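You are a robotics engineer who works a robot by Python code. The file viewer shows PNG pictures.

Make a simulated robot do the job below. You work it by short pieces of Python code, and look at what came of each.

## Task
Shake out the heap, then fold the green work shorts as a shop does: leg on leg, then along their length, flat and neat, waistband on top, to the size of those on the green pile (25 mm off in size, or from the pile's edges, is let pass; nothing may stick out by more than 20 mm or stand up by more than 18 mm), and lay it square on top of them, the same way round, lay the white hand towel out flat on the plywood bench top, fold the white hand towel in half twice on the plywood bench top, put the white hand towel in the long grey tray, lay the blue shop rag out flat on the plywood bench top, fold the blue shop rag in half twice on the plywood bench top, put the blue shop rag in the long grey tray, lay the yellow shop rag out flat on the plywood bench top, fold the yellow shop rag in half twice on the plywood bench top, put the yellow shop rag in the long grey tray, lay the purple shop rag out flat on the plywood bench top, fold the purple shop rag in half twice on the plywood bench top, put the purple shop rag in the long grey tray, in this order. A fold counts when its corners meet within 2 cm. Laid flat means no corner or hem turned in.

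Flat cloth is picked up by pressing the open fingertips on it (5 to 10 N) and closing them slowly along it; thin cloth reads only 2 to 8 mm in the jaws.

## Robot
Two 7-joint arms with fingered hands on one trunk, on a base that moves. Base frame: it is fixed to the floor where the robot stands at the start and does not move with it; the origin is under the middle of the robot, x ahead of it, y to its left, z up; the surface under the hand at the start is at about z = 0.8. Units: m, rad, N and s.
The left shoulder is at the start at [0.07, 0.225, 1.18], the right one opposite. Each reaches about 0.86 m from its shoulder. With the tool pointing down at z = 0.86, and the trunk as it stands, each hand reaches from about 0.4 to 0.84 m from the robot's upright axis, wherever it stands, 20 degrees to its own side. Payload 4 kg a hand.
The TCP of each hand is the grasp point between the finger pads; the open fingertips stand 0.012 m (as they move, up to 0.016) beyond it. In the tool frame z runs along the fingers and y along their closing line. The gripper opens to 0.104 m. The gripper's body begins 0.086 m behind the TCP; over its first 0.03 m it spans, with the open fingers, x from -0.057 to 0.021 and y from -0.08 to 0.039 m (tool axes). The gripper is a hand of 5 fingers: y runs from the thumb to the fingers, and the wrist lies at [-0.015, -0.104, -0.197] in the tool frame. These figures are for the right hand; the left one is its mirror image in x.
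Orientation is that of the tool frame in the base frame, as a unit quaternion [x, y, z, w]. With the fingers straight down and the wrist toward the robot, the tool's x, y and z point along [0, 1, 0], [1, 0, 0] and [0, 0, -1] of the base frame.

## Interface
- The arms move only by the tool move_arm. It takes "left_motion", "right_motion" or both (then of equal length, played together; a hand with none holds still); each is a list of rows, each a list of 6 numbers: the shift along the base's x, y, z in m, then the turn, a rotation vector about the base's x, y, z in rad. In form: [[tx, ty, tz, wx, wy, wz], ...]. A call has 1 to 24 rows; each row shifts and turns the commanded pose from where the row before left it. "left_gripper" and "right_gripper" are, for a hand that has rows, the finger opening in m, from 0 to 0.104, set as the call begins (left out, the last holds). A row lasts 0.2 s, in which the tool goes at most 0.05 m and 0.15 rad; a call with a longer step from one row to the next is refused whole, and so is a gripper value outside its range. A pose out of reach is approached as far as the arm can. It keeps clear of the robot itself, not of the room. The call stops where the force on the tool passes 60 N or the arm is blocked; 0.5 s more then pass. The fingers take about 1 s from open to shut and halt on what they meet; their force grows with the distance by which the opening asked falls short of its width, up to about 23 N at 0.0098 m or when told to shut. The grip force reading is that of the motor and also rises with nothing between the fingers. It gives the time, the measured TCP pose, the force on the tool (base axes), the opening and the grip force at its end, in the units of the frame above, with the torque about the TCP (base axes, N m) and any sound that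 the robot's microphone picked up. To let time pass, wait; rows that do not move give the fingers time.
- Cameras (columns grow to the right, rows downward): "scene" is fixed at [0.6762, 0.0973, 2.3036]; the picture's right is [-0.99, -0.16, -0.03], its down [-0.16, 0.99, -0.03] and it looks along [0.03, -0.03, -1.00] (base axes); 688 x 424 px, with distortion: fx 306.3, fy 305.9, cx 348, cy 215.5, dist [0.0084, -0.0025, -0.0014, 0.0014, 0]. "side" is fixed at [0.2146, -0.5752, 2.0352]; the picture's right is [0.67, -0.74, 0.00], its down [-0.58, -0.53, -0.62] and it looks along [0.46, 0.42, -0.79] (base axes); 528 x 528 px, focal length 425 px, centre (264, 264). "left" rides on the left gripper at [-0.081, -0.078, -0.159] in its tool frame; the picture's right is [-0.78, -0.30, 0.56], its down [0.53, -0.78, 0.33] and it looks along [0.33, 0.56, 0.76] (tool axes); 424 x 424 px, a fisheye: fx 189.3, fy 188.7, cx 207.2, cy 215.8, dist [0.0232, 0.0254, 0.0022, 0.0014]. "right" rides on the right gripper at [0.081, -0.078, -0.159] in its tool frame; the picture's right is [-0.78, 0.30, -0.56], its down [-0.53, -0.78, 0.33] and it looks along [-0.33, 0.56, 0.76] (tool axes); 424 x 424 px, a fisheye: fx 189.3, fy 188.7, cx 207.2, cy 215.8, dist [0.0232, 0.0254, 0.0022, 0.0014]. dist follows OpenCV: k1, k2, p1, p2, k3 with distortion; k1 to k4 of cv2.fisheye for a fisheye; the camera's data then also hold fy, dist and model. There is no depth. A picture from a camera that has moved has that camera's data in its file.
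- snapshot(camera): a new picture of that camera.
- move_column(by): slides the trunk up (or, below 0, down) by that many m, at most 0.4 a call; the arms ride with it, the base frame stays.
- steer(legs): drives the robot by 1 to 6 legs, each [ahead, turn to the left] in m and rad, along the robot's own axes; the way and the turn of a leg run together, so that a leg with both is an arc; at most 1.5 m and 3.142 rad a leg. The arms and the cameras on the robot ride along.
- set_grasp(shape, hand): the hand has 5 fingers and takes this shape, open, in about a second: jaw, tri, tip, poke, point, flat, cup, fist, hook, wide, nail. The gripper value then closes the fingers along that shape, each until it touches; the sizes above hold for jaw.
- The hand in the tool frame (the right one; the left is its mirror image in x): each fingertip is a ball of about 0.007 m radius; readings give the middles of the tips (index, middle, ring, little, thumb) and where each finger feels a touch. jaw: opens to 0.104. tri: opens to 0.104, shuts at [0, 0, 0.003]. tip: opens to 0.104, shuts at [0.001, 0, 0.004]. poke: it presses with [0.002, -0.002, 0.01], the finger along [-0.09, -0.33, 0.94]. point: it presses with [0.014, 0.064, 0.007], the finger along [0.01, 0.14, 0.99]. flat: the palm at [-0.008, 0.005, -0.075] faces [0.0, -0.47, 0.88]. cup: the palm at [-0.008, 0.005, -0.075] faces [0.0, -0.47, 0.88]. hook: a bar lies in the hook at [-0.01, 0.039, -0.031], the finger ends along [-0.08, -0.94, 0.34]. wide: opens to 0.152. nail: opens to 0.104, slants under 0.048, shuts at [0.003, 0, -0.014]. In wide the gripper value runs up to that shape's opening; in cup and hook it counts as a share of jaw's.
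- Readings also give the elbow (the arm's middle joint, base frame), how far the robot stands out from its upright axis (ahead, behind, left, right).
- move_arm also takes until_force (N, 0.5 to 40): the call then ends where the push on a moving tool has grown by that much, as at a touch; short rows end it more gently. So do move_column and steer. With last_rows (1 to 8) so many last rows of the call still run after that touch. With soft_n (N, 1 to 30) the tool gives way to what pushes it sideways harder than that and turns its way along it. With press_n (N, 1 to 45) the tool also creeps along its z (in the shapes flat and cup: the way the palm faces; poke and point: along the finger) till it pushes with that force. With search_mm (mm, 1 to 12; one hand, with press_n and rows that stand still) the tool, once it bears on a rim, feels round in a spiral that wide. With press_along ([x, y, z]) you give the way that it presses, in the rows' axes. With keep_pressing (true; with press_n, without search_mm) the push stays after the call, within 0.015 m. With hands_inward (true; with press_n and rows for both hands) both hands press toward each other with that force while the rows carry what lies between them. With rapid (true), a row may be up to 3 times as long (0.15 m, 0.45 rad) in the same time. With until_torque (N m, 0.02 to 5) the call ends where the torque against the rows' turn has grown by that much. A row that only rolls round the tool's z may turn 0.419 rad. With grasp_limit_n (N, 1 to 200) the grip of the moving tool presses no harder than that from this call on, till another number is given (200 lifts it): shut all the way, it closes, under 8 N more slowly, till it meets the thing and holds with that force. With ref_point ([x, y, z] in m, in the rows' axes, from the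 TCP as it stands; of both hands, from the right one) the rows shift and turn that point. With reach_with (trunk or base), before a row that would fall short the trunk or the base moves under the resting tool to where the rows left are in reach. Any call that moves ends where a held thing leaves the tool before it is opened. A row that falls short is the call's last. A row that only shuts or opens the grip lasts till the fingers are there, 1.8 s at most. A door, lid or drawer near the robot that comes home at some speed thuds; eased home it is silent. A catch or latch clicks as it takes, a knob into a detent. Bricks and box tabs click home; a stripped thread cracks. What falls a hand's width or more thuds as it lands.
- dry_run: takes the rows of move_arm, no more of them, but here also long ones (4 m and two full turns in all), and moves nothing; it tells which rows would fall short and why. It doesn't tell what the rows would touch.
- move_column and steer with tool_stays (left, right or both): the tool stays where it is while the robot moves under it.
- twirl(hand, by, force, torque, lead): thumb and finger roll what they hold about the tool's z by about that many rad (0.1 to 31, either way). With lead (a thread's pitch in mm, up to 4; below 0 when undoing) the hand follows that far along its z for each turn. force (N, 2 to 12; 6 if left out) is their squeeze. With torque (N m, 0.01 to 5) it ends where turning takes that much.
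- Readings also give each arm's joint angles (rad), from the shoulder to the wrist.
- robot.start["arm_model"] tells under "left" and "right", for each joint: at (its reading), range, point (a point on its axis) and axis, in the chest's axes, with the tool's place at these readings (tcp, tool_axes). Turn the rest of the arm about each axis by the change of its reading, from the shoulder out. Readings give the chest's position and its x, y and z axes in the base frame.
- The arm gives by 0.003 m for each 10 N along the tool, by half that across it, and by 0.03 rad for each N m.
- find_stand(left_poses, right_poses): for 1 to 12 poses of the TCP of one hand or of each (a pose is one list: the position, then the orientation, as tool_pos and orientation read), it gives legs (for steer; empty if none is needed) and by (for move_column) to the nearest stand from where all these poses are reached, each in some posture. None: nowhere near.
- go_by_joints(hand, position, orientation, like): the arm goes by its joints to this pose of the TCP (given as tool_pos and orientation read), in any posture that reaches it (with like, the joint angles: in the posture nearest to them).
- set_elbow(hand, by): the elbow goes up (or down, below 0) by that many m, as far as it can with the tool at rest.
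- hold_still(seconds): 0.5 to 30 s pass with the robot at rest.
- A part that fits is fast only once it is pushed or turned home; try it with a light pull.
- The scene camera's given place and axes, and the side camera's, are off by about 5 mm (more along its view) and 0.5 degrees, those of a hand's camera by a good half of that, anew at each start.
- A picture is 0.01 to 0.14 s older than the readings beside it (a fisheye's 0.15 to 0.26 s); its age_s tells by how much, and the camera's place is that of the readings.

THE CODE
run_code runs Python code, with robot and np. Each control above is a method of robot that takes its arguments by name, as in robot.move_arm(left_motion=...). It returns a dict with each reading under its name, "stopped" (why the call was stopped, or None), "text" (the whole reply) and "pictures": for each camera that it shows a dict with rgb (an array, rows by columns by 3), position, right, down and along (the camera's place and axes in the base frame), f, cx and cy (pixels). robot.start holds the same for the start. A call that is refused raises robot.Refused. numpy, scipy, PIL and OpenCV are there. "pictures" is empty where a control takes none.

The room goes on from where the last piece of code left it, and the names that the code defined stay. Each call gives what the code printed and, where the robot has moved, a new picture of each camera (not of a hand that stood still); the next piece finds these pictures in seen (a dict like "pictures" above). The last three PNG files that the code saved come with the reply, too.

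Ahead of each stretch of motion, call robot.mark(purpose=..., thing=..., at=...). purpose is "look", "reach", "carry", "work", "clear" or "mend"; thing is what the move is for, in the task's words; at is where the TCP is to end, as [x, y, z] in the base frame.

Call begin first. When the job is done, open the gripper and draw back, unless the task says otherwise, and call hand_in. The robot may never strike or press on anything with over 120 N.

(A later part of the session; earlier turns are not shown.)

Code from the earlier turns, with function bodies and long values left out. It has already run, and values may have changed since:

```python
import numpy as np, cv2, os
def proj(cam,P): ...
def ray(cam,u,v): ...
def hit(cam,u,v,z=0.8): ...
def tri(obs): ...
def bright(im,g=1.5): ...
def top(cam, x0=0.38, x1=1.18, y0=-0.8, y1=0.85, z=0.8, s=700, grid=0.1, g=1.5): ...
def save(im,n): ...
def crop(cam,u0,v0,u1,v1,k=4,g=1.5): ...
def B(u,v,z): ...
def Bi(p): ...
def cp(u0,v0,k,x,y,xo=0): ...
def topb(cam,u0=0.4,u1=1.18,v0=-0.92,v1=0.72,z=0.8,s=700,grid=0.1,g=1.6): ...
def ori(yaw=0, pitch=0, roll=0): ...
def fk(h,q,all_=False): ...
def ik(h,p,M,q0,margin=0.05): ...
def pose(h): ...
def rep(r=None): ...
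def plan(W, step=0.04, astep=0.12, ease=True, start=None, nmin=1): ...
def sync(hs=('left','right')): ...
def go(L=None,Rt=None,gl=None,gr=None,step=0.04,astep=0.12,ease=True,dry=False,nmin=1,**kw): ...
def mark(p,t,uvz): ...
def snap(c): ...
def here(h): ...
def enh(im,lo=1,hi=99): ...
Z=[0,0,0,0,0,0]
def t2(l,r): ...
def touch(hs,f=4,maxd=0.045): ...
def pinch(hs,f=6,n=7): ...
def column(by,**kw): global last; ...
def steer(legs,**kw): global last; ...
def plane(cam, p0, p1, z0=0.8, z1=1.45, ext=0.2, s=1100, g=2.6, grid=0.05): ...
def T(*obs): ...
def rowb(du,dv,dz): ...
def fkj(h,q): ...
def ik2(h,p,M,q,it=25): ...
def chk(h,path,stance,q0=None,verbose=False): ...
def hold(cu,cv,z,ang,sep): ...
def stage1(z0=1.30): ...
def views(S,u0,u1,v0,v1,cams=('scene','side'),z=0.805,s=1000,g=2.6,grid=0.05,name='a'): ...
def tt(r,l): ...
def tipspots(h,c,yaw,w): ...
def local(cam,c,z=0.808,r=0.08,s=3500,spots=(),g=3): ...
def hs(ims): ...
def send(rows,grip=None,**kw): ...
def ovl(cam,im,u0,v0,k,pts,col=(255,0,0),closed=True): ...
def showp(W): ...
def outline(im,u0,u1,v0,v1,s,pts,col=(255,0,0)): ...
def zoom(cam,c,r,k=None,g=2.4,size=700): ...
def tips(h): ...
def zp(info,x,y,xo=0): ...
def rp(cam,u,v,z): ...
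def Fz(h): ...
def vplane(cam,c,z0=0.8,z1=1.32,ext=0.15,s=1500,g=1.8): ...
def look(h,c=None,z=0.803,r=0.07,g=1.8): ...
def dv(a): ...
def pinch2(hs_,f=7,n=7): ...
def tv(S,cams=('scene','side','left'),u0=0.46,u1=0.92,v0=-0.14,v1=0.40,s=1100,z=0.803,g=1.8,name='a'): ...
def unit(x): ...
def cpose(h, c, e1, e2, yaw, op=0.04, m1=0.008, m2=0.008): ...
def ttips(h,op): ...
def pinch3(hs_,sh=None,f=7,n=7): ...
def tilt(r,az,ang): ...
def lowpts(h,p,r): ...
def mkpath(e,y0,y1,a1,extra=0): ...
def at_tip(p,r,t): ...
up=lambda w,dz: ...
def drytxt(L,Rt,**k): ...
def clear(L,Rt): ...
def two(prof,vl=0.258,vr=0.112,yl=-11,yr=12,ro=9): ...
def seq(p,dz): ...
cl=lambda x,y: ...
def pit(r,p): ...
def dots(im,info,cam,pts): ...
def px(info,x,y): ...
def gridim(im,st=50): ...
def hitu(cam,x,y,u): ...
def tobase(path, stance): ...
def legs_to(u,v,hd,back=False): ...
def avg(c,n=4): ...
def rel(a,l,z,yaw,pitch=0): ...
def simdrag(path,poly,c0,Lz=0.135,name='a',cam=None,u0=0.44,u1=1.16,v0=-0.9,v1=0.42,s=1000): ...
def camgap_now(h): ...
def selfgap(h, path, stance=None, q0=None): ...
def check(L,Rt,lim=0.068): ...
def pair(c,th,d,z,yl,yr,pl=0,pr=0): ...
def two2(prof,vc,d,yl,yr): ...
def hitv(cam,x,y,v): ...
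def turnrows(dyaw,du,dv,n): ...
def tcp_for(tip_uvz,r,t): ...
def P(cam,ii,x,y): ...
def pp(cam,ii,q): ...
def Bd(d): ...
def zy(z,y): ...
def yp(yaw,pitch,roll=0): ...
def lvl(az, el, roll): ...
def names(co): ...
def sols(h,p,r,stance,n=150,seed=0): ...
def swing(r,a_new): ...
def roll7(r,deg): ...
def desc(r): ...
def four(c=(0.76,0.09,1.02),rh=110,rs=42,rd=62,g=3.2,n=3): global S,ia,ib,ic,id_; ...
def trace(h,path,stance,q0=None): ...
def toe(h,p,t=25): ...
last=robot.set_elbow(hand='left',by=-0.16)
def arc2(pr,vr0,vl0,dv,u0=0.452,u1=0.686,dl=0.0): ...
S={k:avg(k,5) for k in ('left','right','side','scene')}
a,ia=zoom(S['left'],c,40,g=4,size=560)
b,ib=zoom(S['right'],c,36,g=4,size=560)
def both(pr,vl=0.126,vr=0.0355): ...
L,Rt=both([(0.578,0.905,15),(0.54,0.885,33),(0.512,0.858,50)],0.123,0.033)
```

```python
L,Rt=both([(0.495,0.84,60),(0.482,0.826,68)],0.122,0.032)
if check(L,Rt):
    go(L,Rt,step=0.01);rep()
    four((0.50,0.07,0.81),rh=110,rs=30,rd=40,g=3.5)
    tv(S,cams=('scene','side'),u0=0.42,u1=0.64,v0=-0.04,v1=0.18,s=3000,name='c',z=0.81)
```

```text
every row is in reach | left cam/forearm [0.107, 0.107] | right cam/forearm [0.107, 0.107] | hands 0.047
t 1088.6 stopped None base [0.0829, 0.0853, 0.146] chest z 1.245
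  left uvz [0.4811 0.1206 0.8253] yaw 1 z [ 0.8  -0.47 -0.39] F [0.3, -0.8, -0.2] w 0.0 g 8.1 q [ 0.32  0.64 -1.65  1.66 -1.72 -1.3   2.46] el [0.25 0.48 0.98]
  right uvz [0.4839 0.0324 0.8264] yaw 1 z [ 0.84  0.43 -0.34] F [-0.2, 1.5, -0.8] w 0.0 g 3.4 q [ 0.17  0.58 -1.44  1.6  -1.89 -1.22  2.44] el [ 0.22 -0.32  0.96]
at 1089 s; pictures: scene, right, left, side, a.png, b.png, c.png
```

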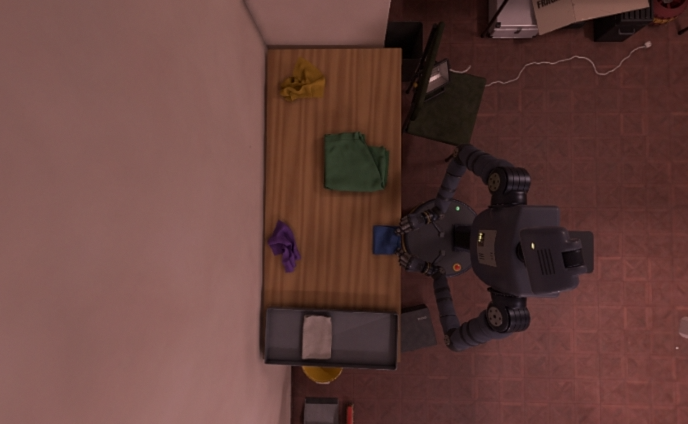

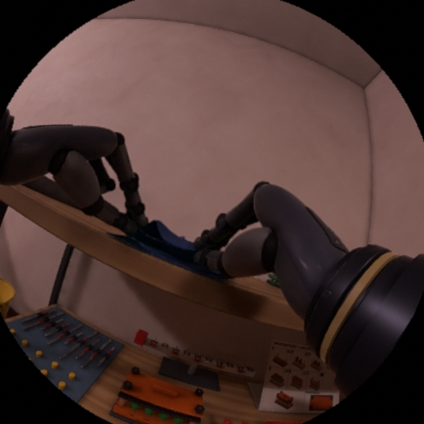

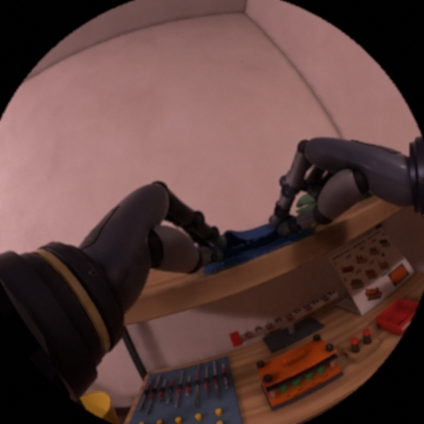

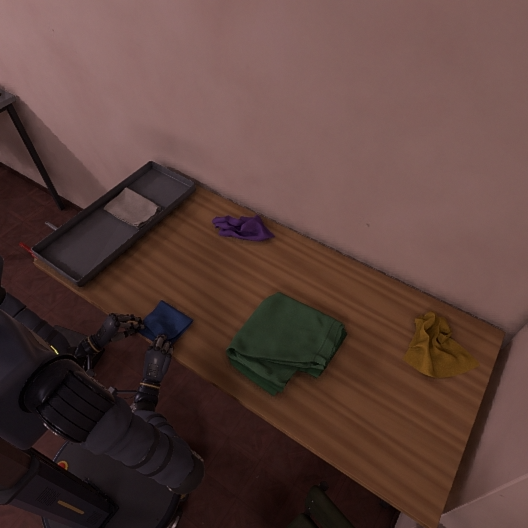

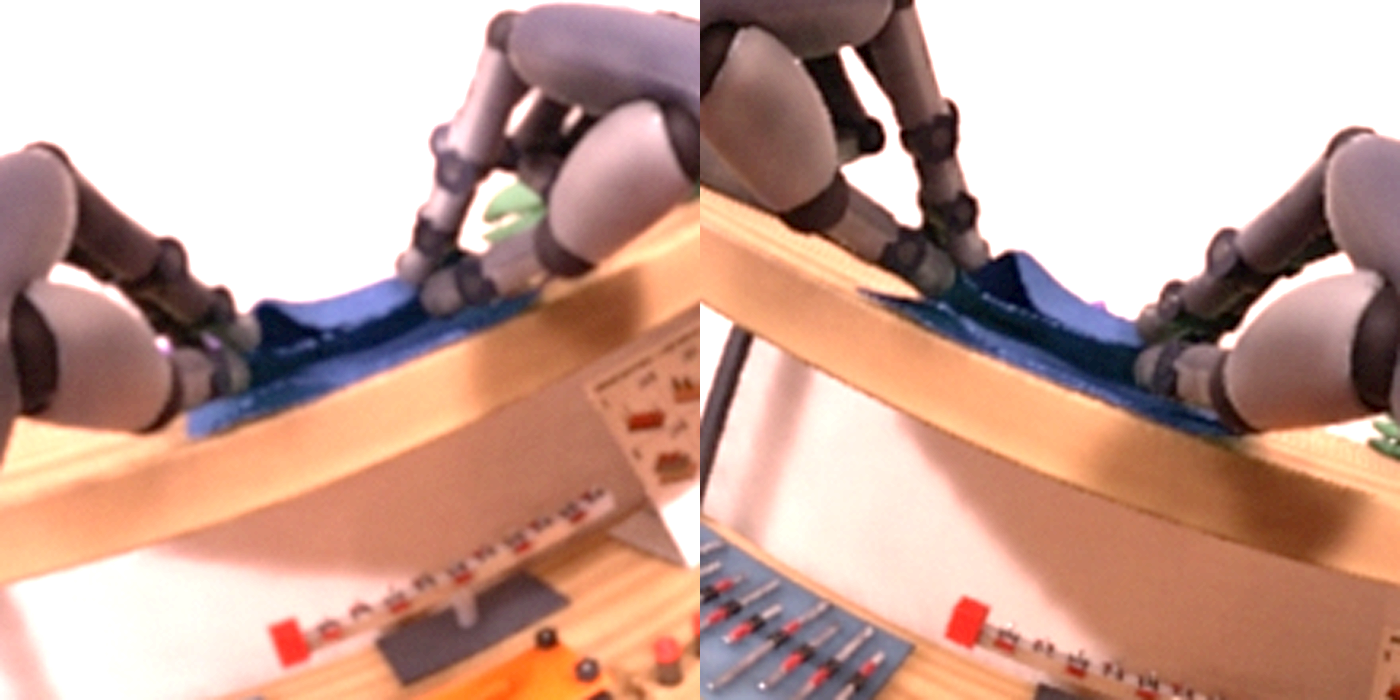

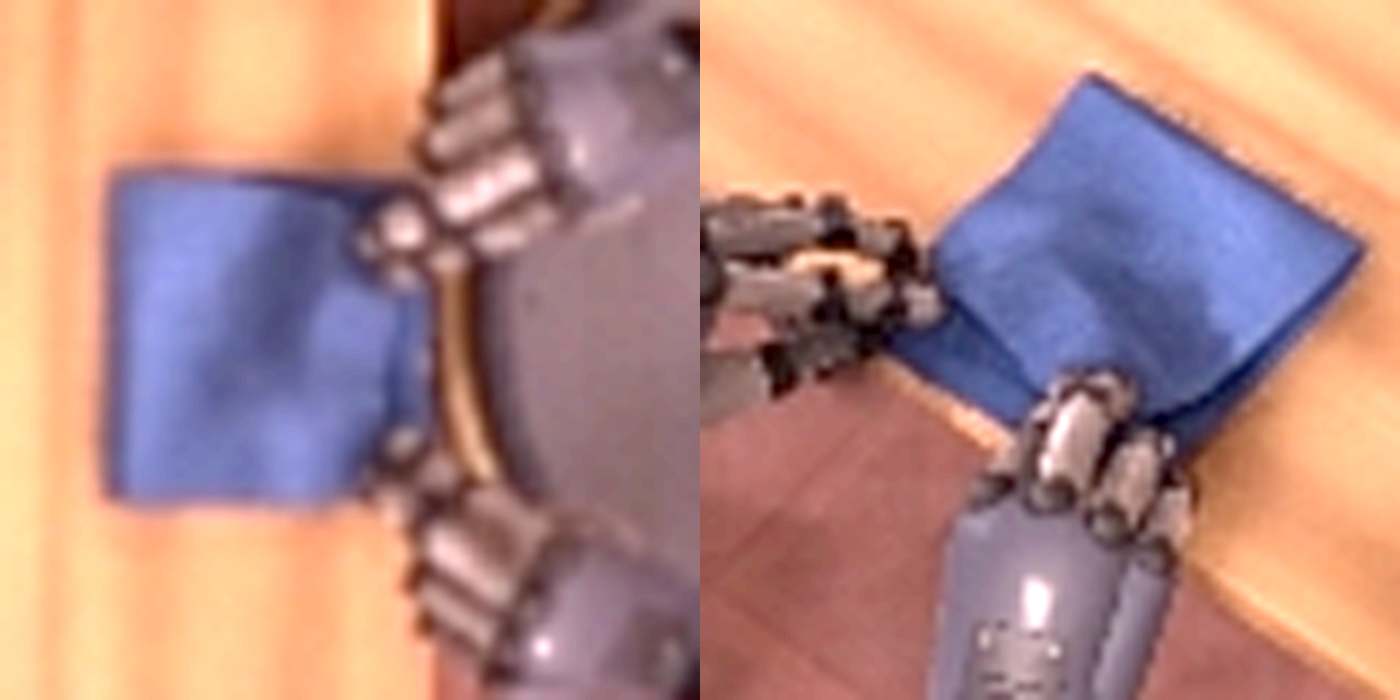

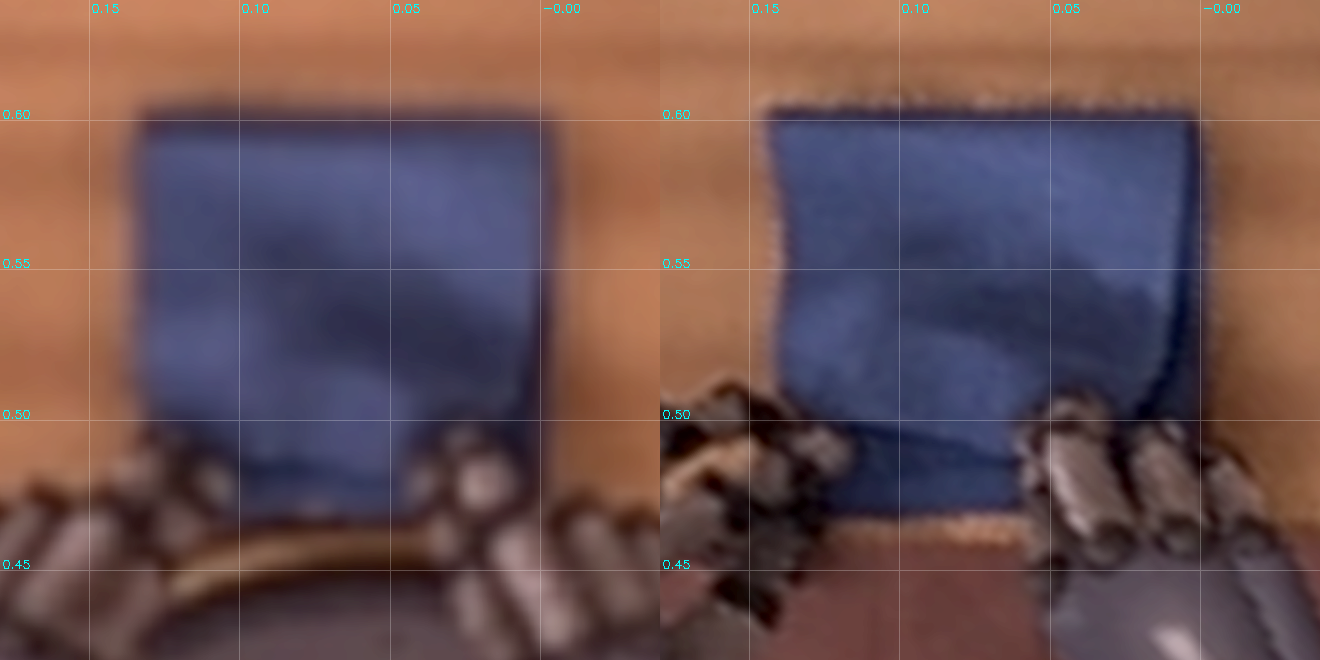

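```python
L,Rt=both([(0.474,0.825,72)],0.118,0.028)
go(L,Rt,step=0.006)
mark('clear','blue shop rag',(0.42,0.08,0.82))
send({'left':[rowb(0,0,0.002),rowb(0,0,0.002),Z],'right':[rowb(0,0,0.002),rowb(0,0,0.002),Z]},{'left':0.016,'right':0.016})
L=[((0.45,0.125,0.826),toe('left',72,28)),((0.415,0.14,0.825),toe('left',72,25))];Rt=[((0.45,0.021,0.826),toe('right',74)),((0.415,0.005,0.83),toe('right',70))]
go(L,Rt,step=0.012);rep()
four((0.48,0.07,0.81),rh=80,rs=26,rd=36,g=3.8,n=5)
tv(S,cams=('scene','side'),u0=0.42,u1=0.64,v0=-0.04,v1=0.18,s=3000,name='c',z=0.808)
```

```text
t 1092.4 stopped None base [0.0829, 0.0853, 0.146] chest z 1.245
  left uvz [0.4138 0.1406 0.8244] yaw -0 z [ 0.86 -0.42 -0.28] F [-0.7, -0.5, -0.5] w 0.0182 g 0.0 q [ 0.19  0.64 -1.69  1.61 -1.92 -1.51  2.4 ] el [0.22 0.48 0.97]
  right uvz [0.4151 0.0051 0.83  ] yaw 1 z [ 0.85  0.43 -0.31] F [-0.5, 0.0, 0.0] w 0.0181 g 0.1 q [ 0.06  0.67 -1.5   1.66 -2.   -1.36  2.43] el [ 0.18 -0.34  0.97]
at 1092 s; pictures: scene, right, left, side, a.png, b.png, c.png
```

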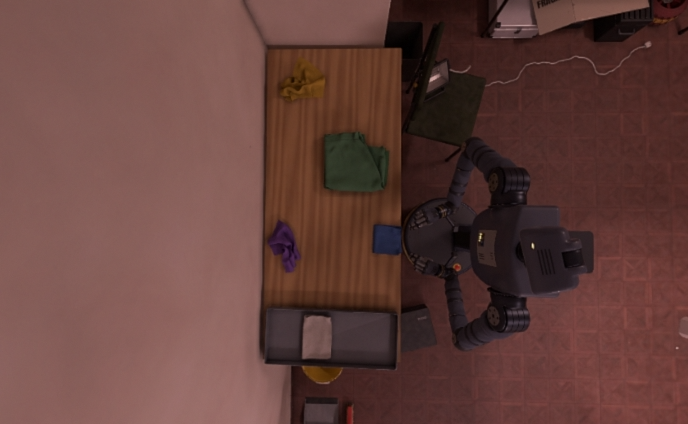

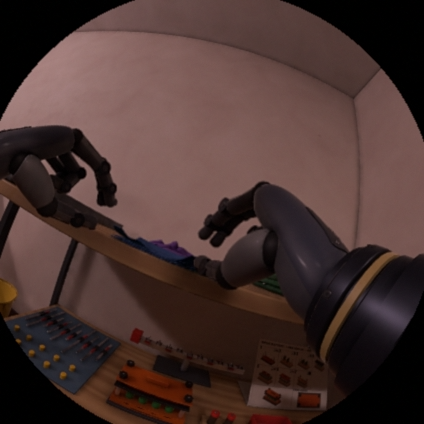

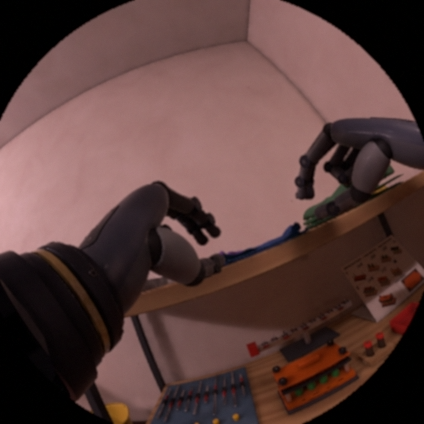

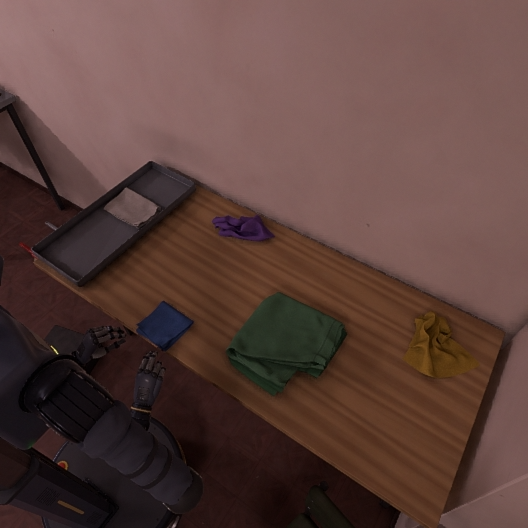

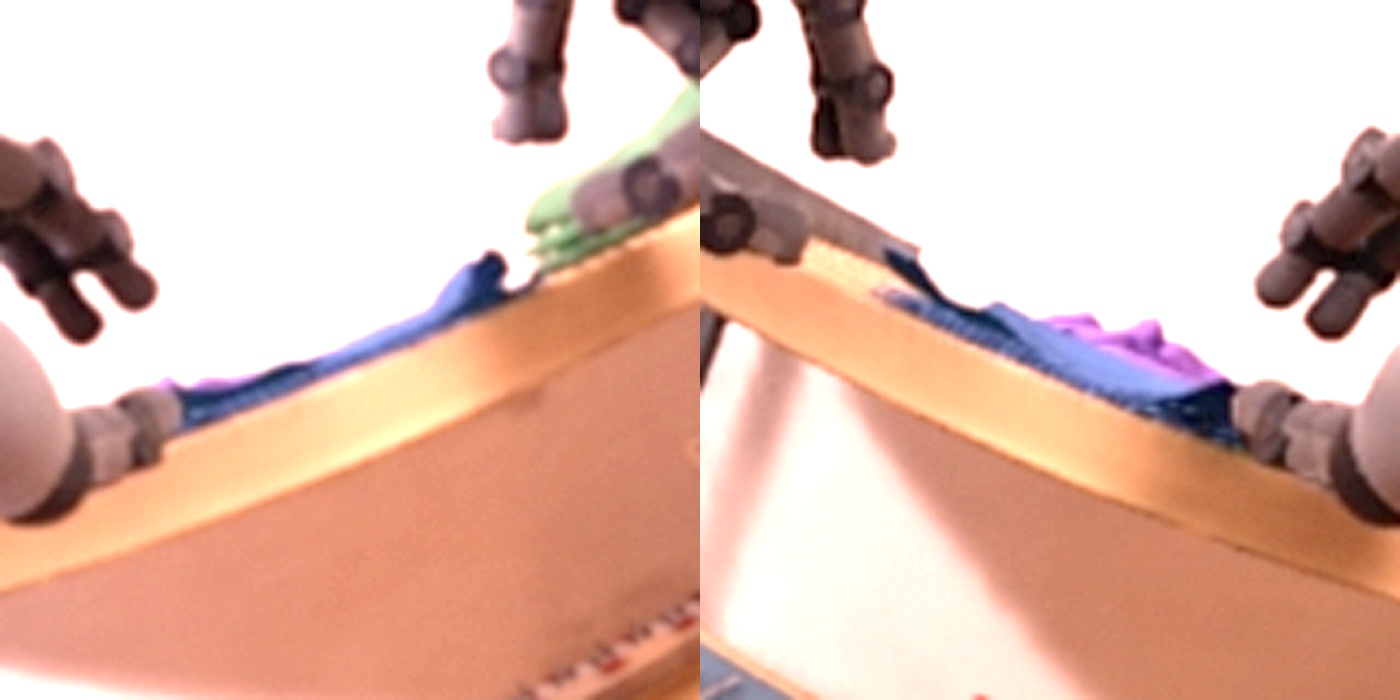

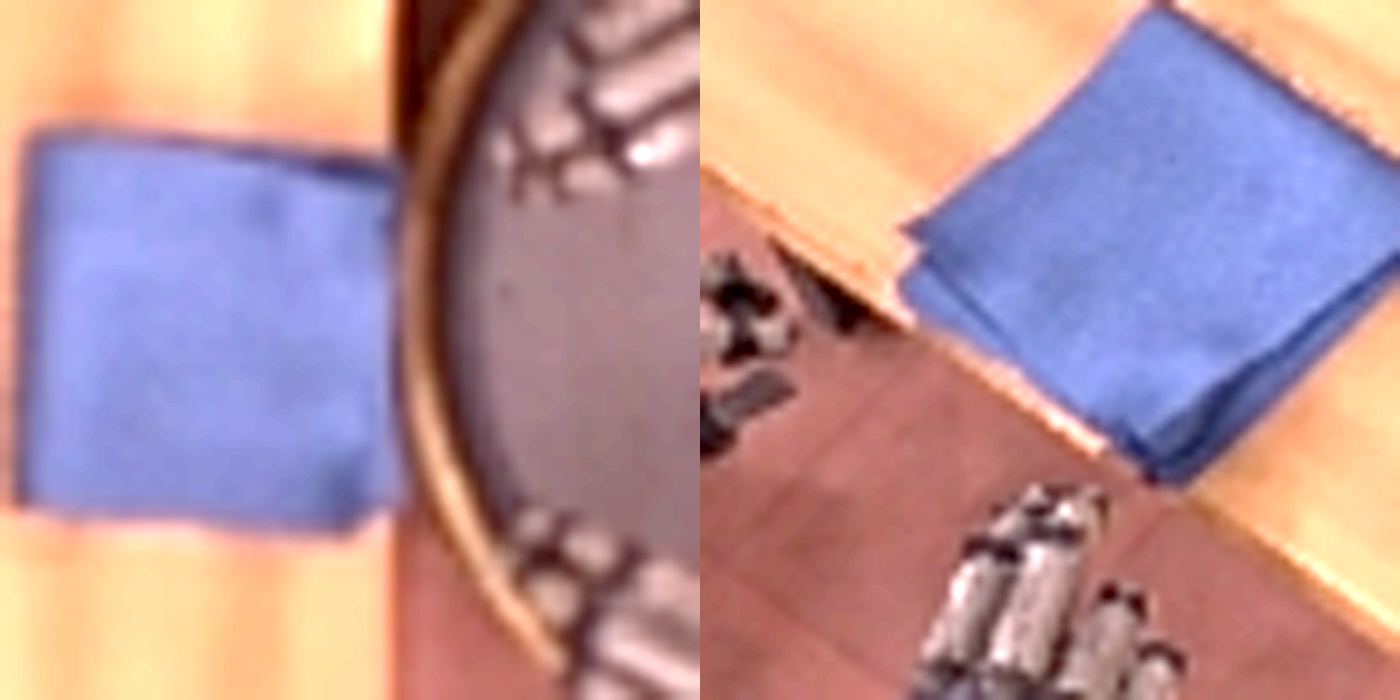

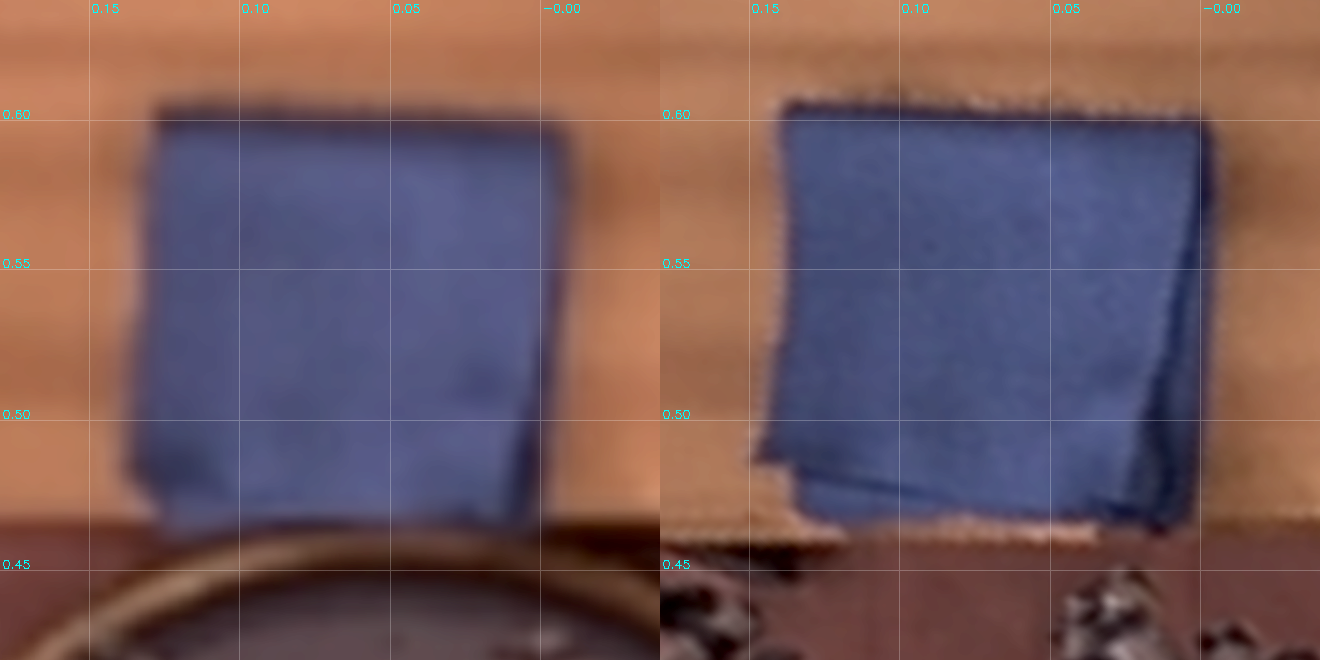

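```python
Rt=[((0.43,0.0,0.865),toe('right',50)),((0.48,0.02,0.885),toe('right',20,15)),((0.525,0.05,0.865),ori(0,0))]
if check(None,Rt):
    mark('reach','blue shop rag',(0.525,0.05,0.865))
    go(None,Rt,gr=0.05,astep=0.14);rep()
S={k:avg(k,8) for k in ('left','right','side','scene')}
c=(0.475,0.128,0.81)
a,ia=zoom(S['right'],c,20,g=3.5,size=560);b,ib=zoom(S['side'],c,10,g=3.5,size=560);d,id_=zoom(S['left'],c,26,g=4,size=560);save(hs([a,b,d]),'a')
tv(S,cams=('scene','side','right'),u0=0.42,u1=0.64,v0=-0.04,v1=0.18,s=2500,name='c',z=0.808)
```

```text
every row is in reach | right cam/forearm [0.107, 0.107, 0.107] | hands 0.084
t 1094.9 stopped None base [0.0829, 0.0853, 0.146] chest z 1.2445
  left uvz [0.4136 0.1405 0.8242] yaw 0 z [ 0.86 -0.42 -0.28] F [0.4, 0.6, 0.2] w 0.0182 g 0.0 q [ 0.21  0.64 -1.72  1.61 -1.9  -1.52  2.4 ] el [0.23 0.48 0.97]
  right uvz [0.5259 0.0501 0.8645] yaw 0 z [-0.  0. -1.] F [1.4, -0.8, 0.3] w 0.0499 g 0.0 q [ 0.54  0.35 -1.14  2.05  0.05 -1.68  1.17] el [ 0.33 -0.25  0.98]
at 1095 s; pictures: scene, right, side, a.png, c.png
```

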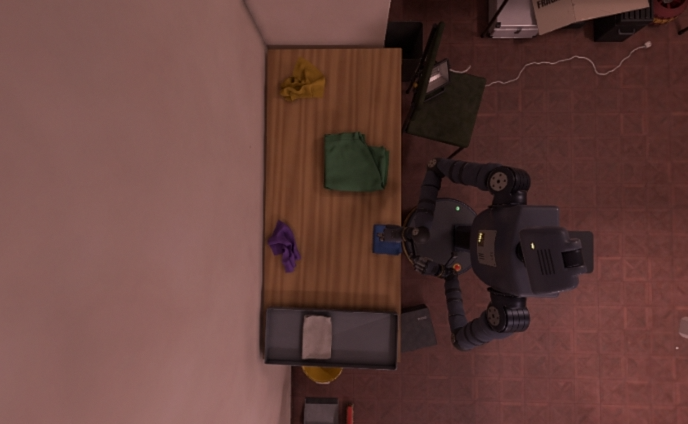

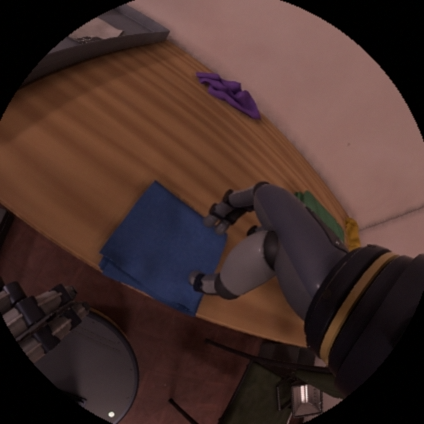

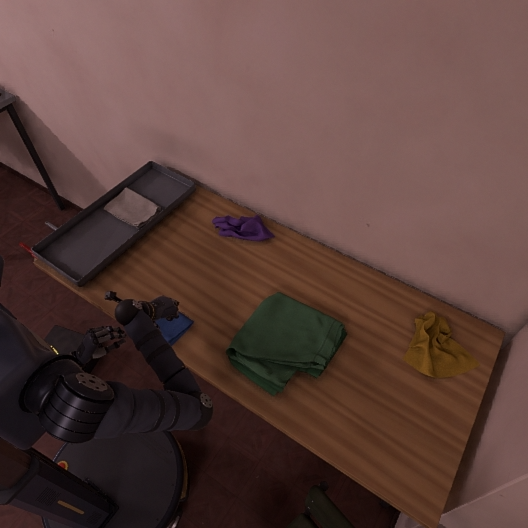

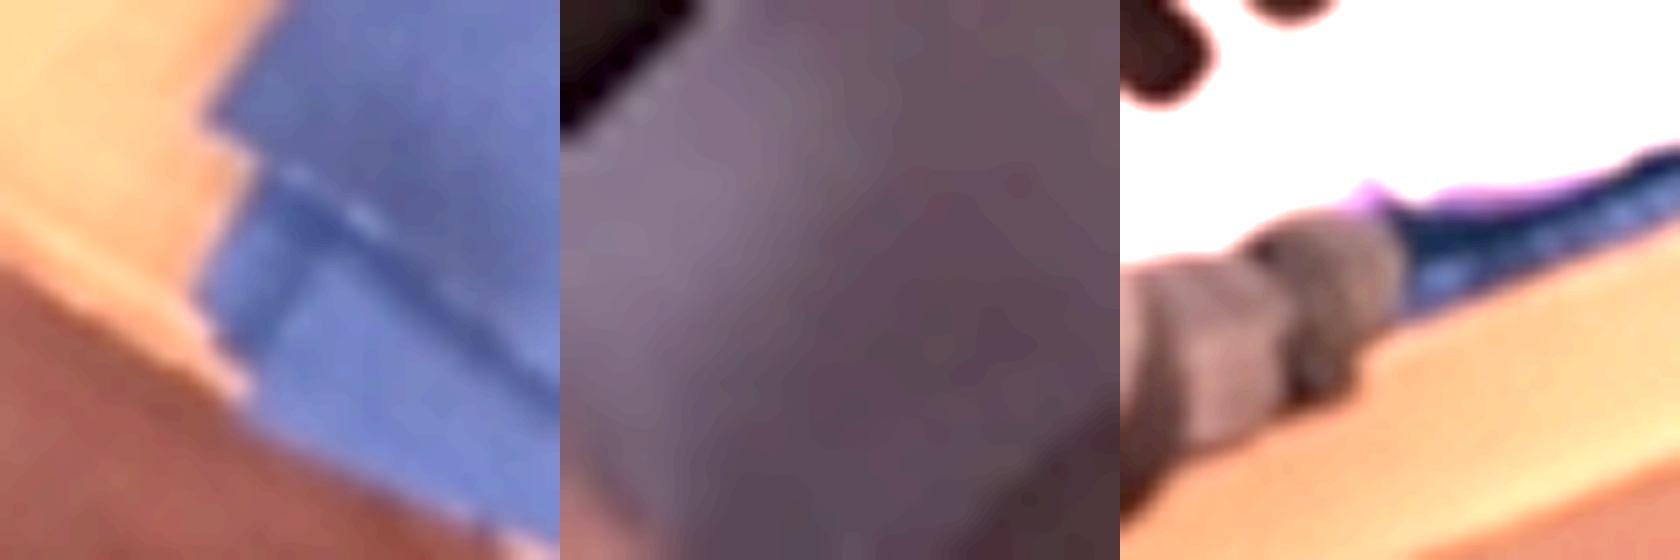

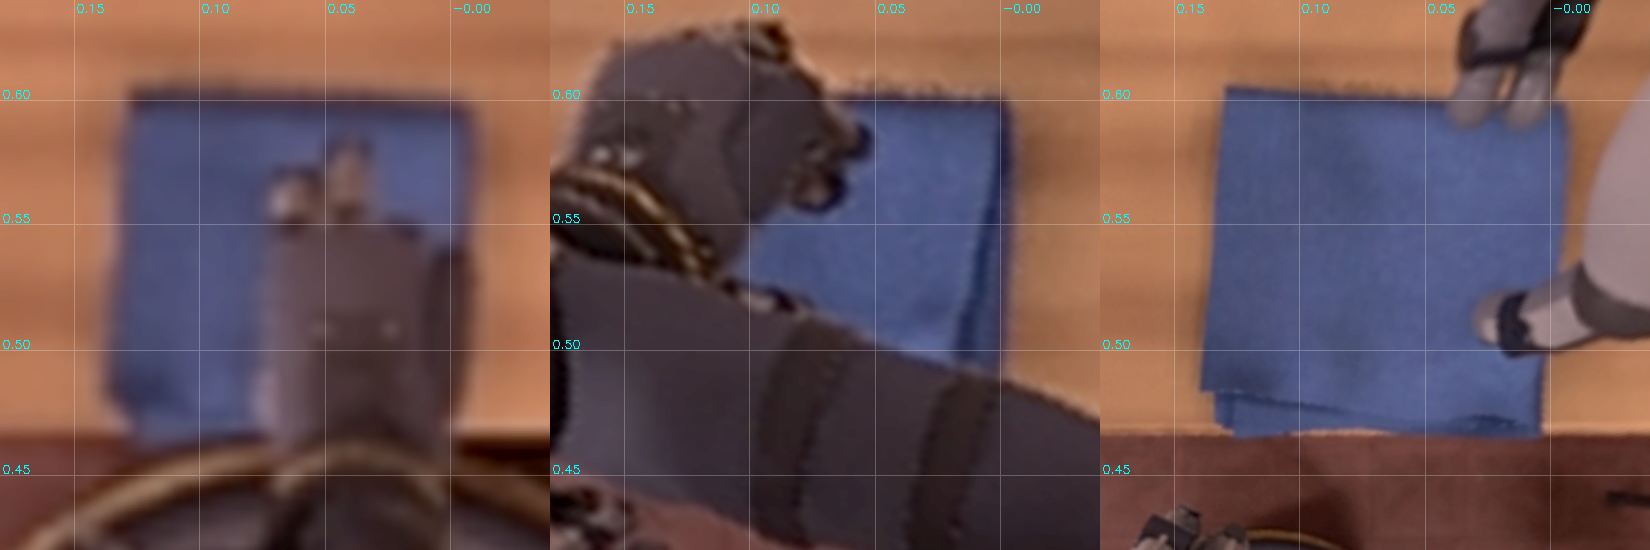

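```python
def orbit(p0,c0,dyaw,dc,n,s0=0.0,s1=1.0,shape=None):
    # TCP rows for turning about the point c0 (uv) while that point shifts by dc
    s=np.linspace(0,1,n+1);w=np.sin(np.pi*(np.arange(n)+0.5)/n)**0.4;s=np.r_[0,np.cumsum(w)/w.sum()]
    out=[];prev=np.array(p0[:2]);pa=0;pts=[]
    for k in s[1:]:
        a=np.radians(dyaw)*k;M=np.array([[np.cos(a),-np.sin(a)],[np.sin(a),np.cos(a)]])
        q=np.array(c0)+np.array(dc)*(shape(k) if shape else k)+M@(np.array(p0[:2])-np.array(c0))
        r=rowb(*(q-prev),0);r[5]=a-pa;out.append(r);prev=q;pa=a;pts.append((q,np.degrees(a)))
    return out,pts
p0=(0.535,0.090)
Rt=[((0.532,0.08,0.85),ori(-25,1)),((p0[0],p0[1],0.832),ori(-38,1)),((p0[0],p0[1],0.818),ori(-38,1))]
rows,pts=orbit(p0,(0.535,0.065),190,(0.035,0.01),16,shape=lambda k:min(1,k*4.5))
RT=[((q[0],q[1],0.815),ori(-38+a,1)) for q,a in pts[1::2]]
print(check(None,Rt+RT,lim=0.052));chk('right',Rt+RT,(0.095,0.072,-0.2,1.244),verbose=True)
```

```text
every row is in reach | right cam/forearm [0.107, 0.107, 0.107, 0.107, 0.107, 0.107, 0.107, 0.105, 0.083, 0.062, 0.06] | hands 0.060
True
    right [0.53 0.08 0.85] e0.000/0.000 x0.42 m0.09 [ 0.49  0.1  -1.13  1.82 -0.2  -1.91  1.44] el [ 0.33 -0.17  0.96] wr [0.43 0.11 1.05]
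    right [0.54 0.09 0.83] e0.000/0.000 x0.46 m0.05 [ 0.43 -0.03 -1.06  1.66 -0.33 -1.96  1.55] el [ 0.31 -0.13  0.95] wr [0.44 0.14 1.03]
    right [0.54 0.09 0.82] e0.000/0.000 x0.47 m0.09 [ 0.39 -0.04 -1.04  1.63 -0.36 -1.92  1.55] el [ 0.3  -0.12  0.94] wr [0.44 0.14 1.01]
    right [0.54 0.09 0.82] e0.000/0.000 x0.45 m0.24 [ 0.39  0.04 -1.05  1.7  -0.31 -1.76  1.36] el [ 0.3  -0.15  0.94] wr [0.44 0.12 1.01]
    right [0.55 0.09 0.82] e0.000/0.000 x0.43 m0.49 [ 0.43  0.18 -1.07  1.79 -0.12 -1.52  1.08] el [ 0.31 -0.19  0.95] wr [0.44 0.08 1.01]
    right [0.55 0.09 0.82] e0.000/0.000 x0.41 m0.65 [ 0.51  0.37 -1.11  1.86  0.2  -1.22  0.72] el [ 0.32 -0.26  0.97] wr [0.46 0.02 1.01]
    right [0.55 0.07 0.82] e0.000/0.000 x0.43 m0.71 [ 0.68  0.52 -1.22  1.81  0.7  -0.93  0.18] el [ 0.36 -0.3   1.02] wr [ 0.5  -0.03  1.01]
    right [0.55 0.06 0.82] e0.000/0.000 x0.47 m0.89 [ 0.87  0.53 -1.34  1.62  1.33 -0.88 -0.61] el [ 0.39 -0.31  1.06] wr [ 0.56 -0.05  1.01]
    right [0.56 0.05 0.82] e0.000/0.000 x0.52 m0.82 [ 0.95  0.42 -1.34  1.37  1.66 -1.15 -1.25] el [ 0.42 -0.27  1.07] wr [ 0.62 -0.04  1.01]
    right [0.57 0.05 0.82] e0.000/0.000 x0.56 m0.59 [ 1.02  0.27 -1.37  1.12  1.75 -1.41 -1.68] el [ 0.44 -0.22  1.08] wr [ 0.66 -0.01  1.01]
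    right [0.57 0.05 0.82] e0.000/0.000 x0.59 m0.45 [ 1.07  0.16 -1.42  0.95  1.76 -1.56 -1.94] el [ 0.45 -0.19  1.09] wr [0.68 0.01 1.01]
at 1095 s; pictures: scene, side
```

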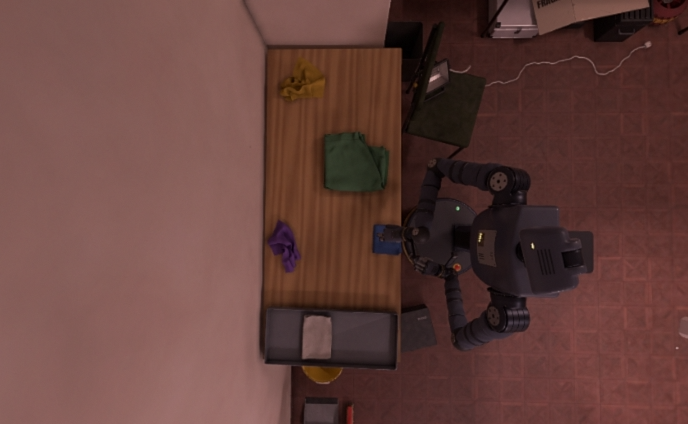

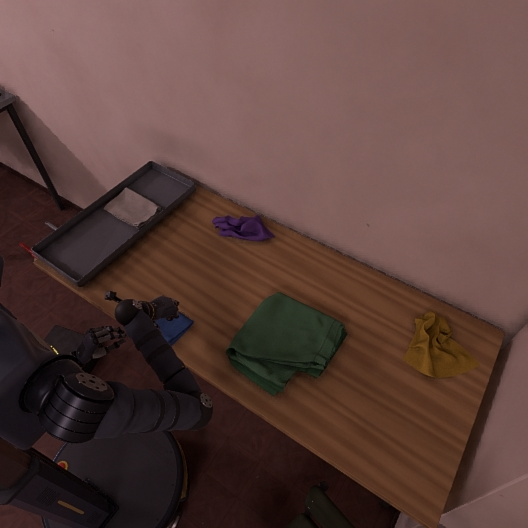

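```python
mark('mend','blue shop rag',(0.55,0.07,0.815))
go(None,Rt,gr=0.076,step=0.02)
send({'right':[Z]*5},press_n=3);print(tips('right')[[0,1,4]].round(4),last['right_mean force'])
S0=avg('right',4)
rows,pts=orbit(p0,(0.535,0.065),85,(0.035,0.005),18,shape=lambda k:min(1,k*2.0))
send({'right':rows},press_n=3);rep()
S={k:avg(k,4) for k in ('right','side','scene')}
def raw(cam,x,y,r,size=560,g=3.2): return crop(cam,x-r,y-r,x+r,y+r,size/(2*r),g=g)
save(hs([raw(S0,190,290,70,700),raw(S['right'],190,290,70,700)]),'a')
tv(S,cams=('scene','side','right'),u0=0.44,u1=0.68,v0=-0.04,v1=0.20,s=2300,name='c',z=0.808)
```

```text
[[0.5755 0.0672 0.8105]
 [0.5656 0.0532 0.8112]
 [0.4997 0.1166 0.8112]] [-0.02, 0.12, 1.01]
t 1102.3 stopped None base [0.0829, 0.0853, 0.146] chest z 1.245
  left uvz [0.4134 0.1404 0.8243] yaw 0 z [ 0.86 -0.42 -0.28] F [0.7, 0.4, -0.3] w 0.0182 g 0.0 q [ 0.21  0.64 -1.72  1.61 -1.9  -1.53  2.4 ] el [0.23 0.48 0.98]
  right uvz [0.5466 0.073  0.8132] yaw 47 z [ 0.01  0.02 -1.  ] F [-0.2, 0.5, 3.4] w 0.0699 g 1.1 q [ 0.71  0.52 -1.29  1.85  0.53 -0.96  0.48] el [ 0.36 -0.3   1.02]
at 1102 s; pictures: scene, right, side, a.png, c.png
```

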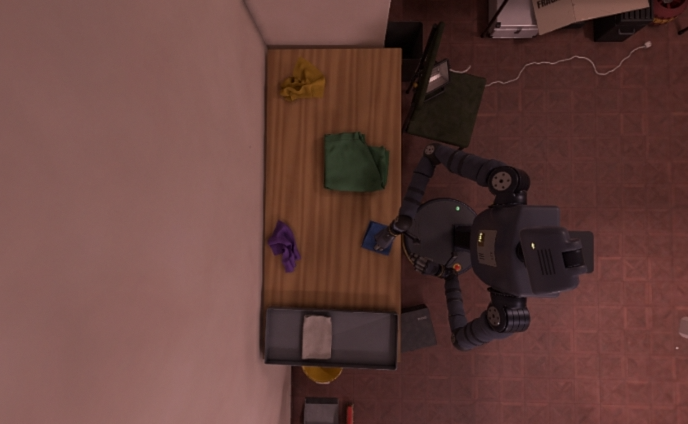

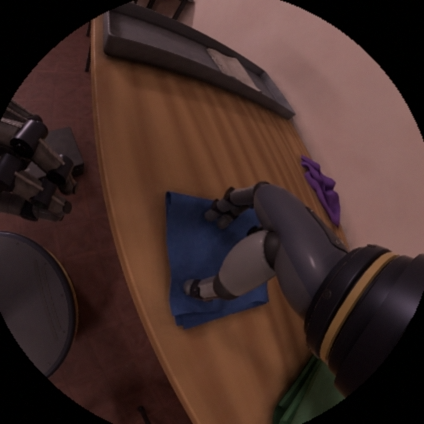

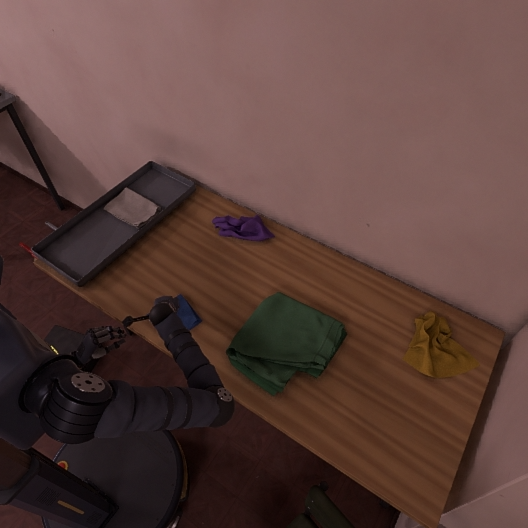

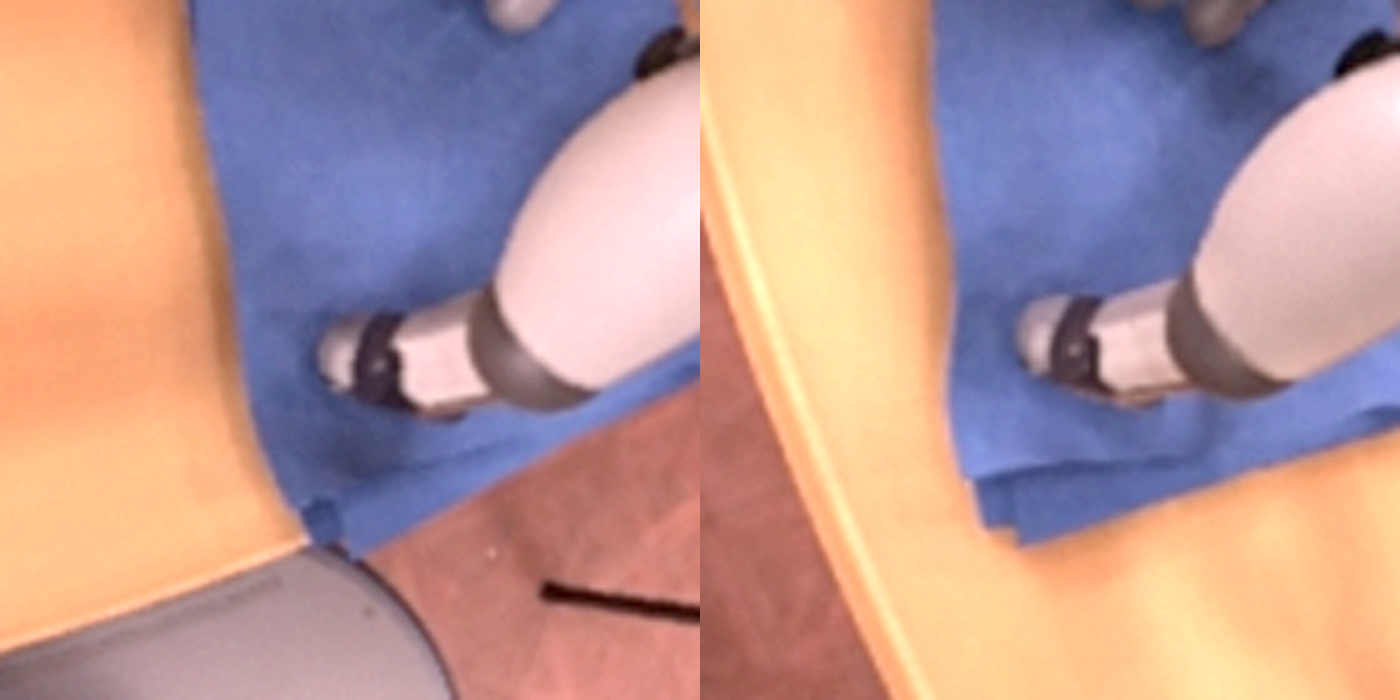

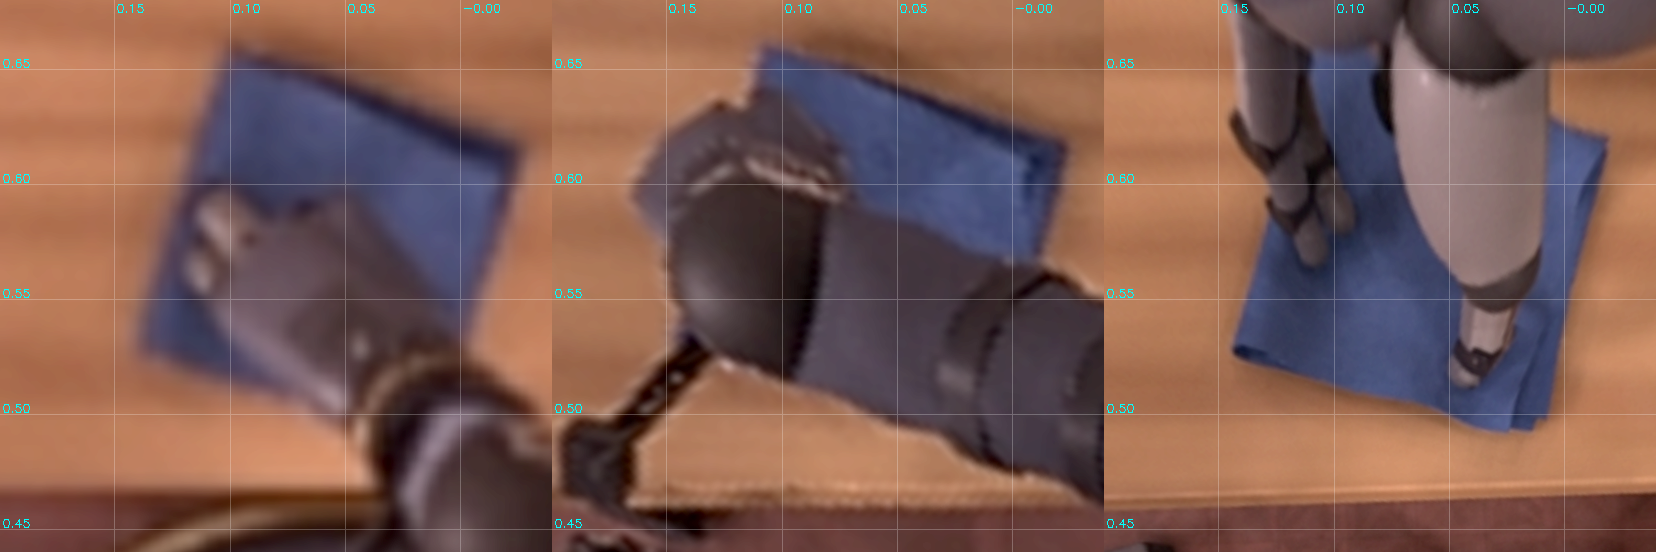

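```python
p=Bi(pose('right')[0])
rows,pts=orbit(p,(0.572,0.058),19,(-0.036,0.02),9)
send({'right':rows},press_n=3);rep()
S={k:avg(k,5) for k in ('right','side','scene','left')}
tv(S,cams=('scene','side','right'),u0=0.44,u1=0.68,v0=-0.04,v1=0.20,s=2300,name='c',z=0.806)
a,ia=zoom(S['left'],(0.468,0.04,0.81),36,g=4,size=700);b,ib=zoom(S['right'],(0.468,0.03,0.81),25,g=3.2,size=700);save(hs([a,b]),'a')
```

```text
t 1104.6 stopped None base [0.0829, 0.0853, 0.146] chest z 1.245
  left uvz [0.4135 0.1405 0.8243] yaw 0 z [ 0.86 -0.42 -0.28] F [-0.5, 0.6, -0.2] w 0.0182 g 0.1 q [ 0.21  0.64 -1.72  1.61 -1.9  -1.53  2.4 ] el [0.23 0.48 0.98]
  right uvz [0.5061 0.0821 0.812 ] yaw 66 z [ 0.01  0.02 -1.  ] F [0.6, 0.1, 3.6] w 0.071 g 0.6 q [ 0.78  0.56 -1.4   1.88  0.77 -0.85  0.15] el [ 0.37 -0.31  1.04]
at 1105 s; pictures: scene, right, side, c.png, a.png
```

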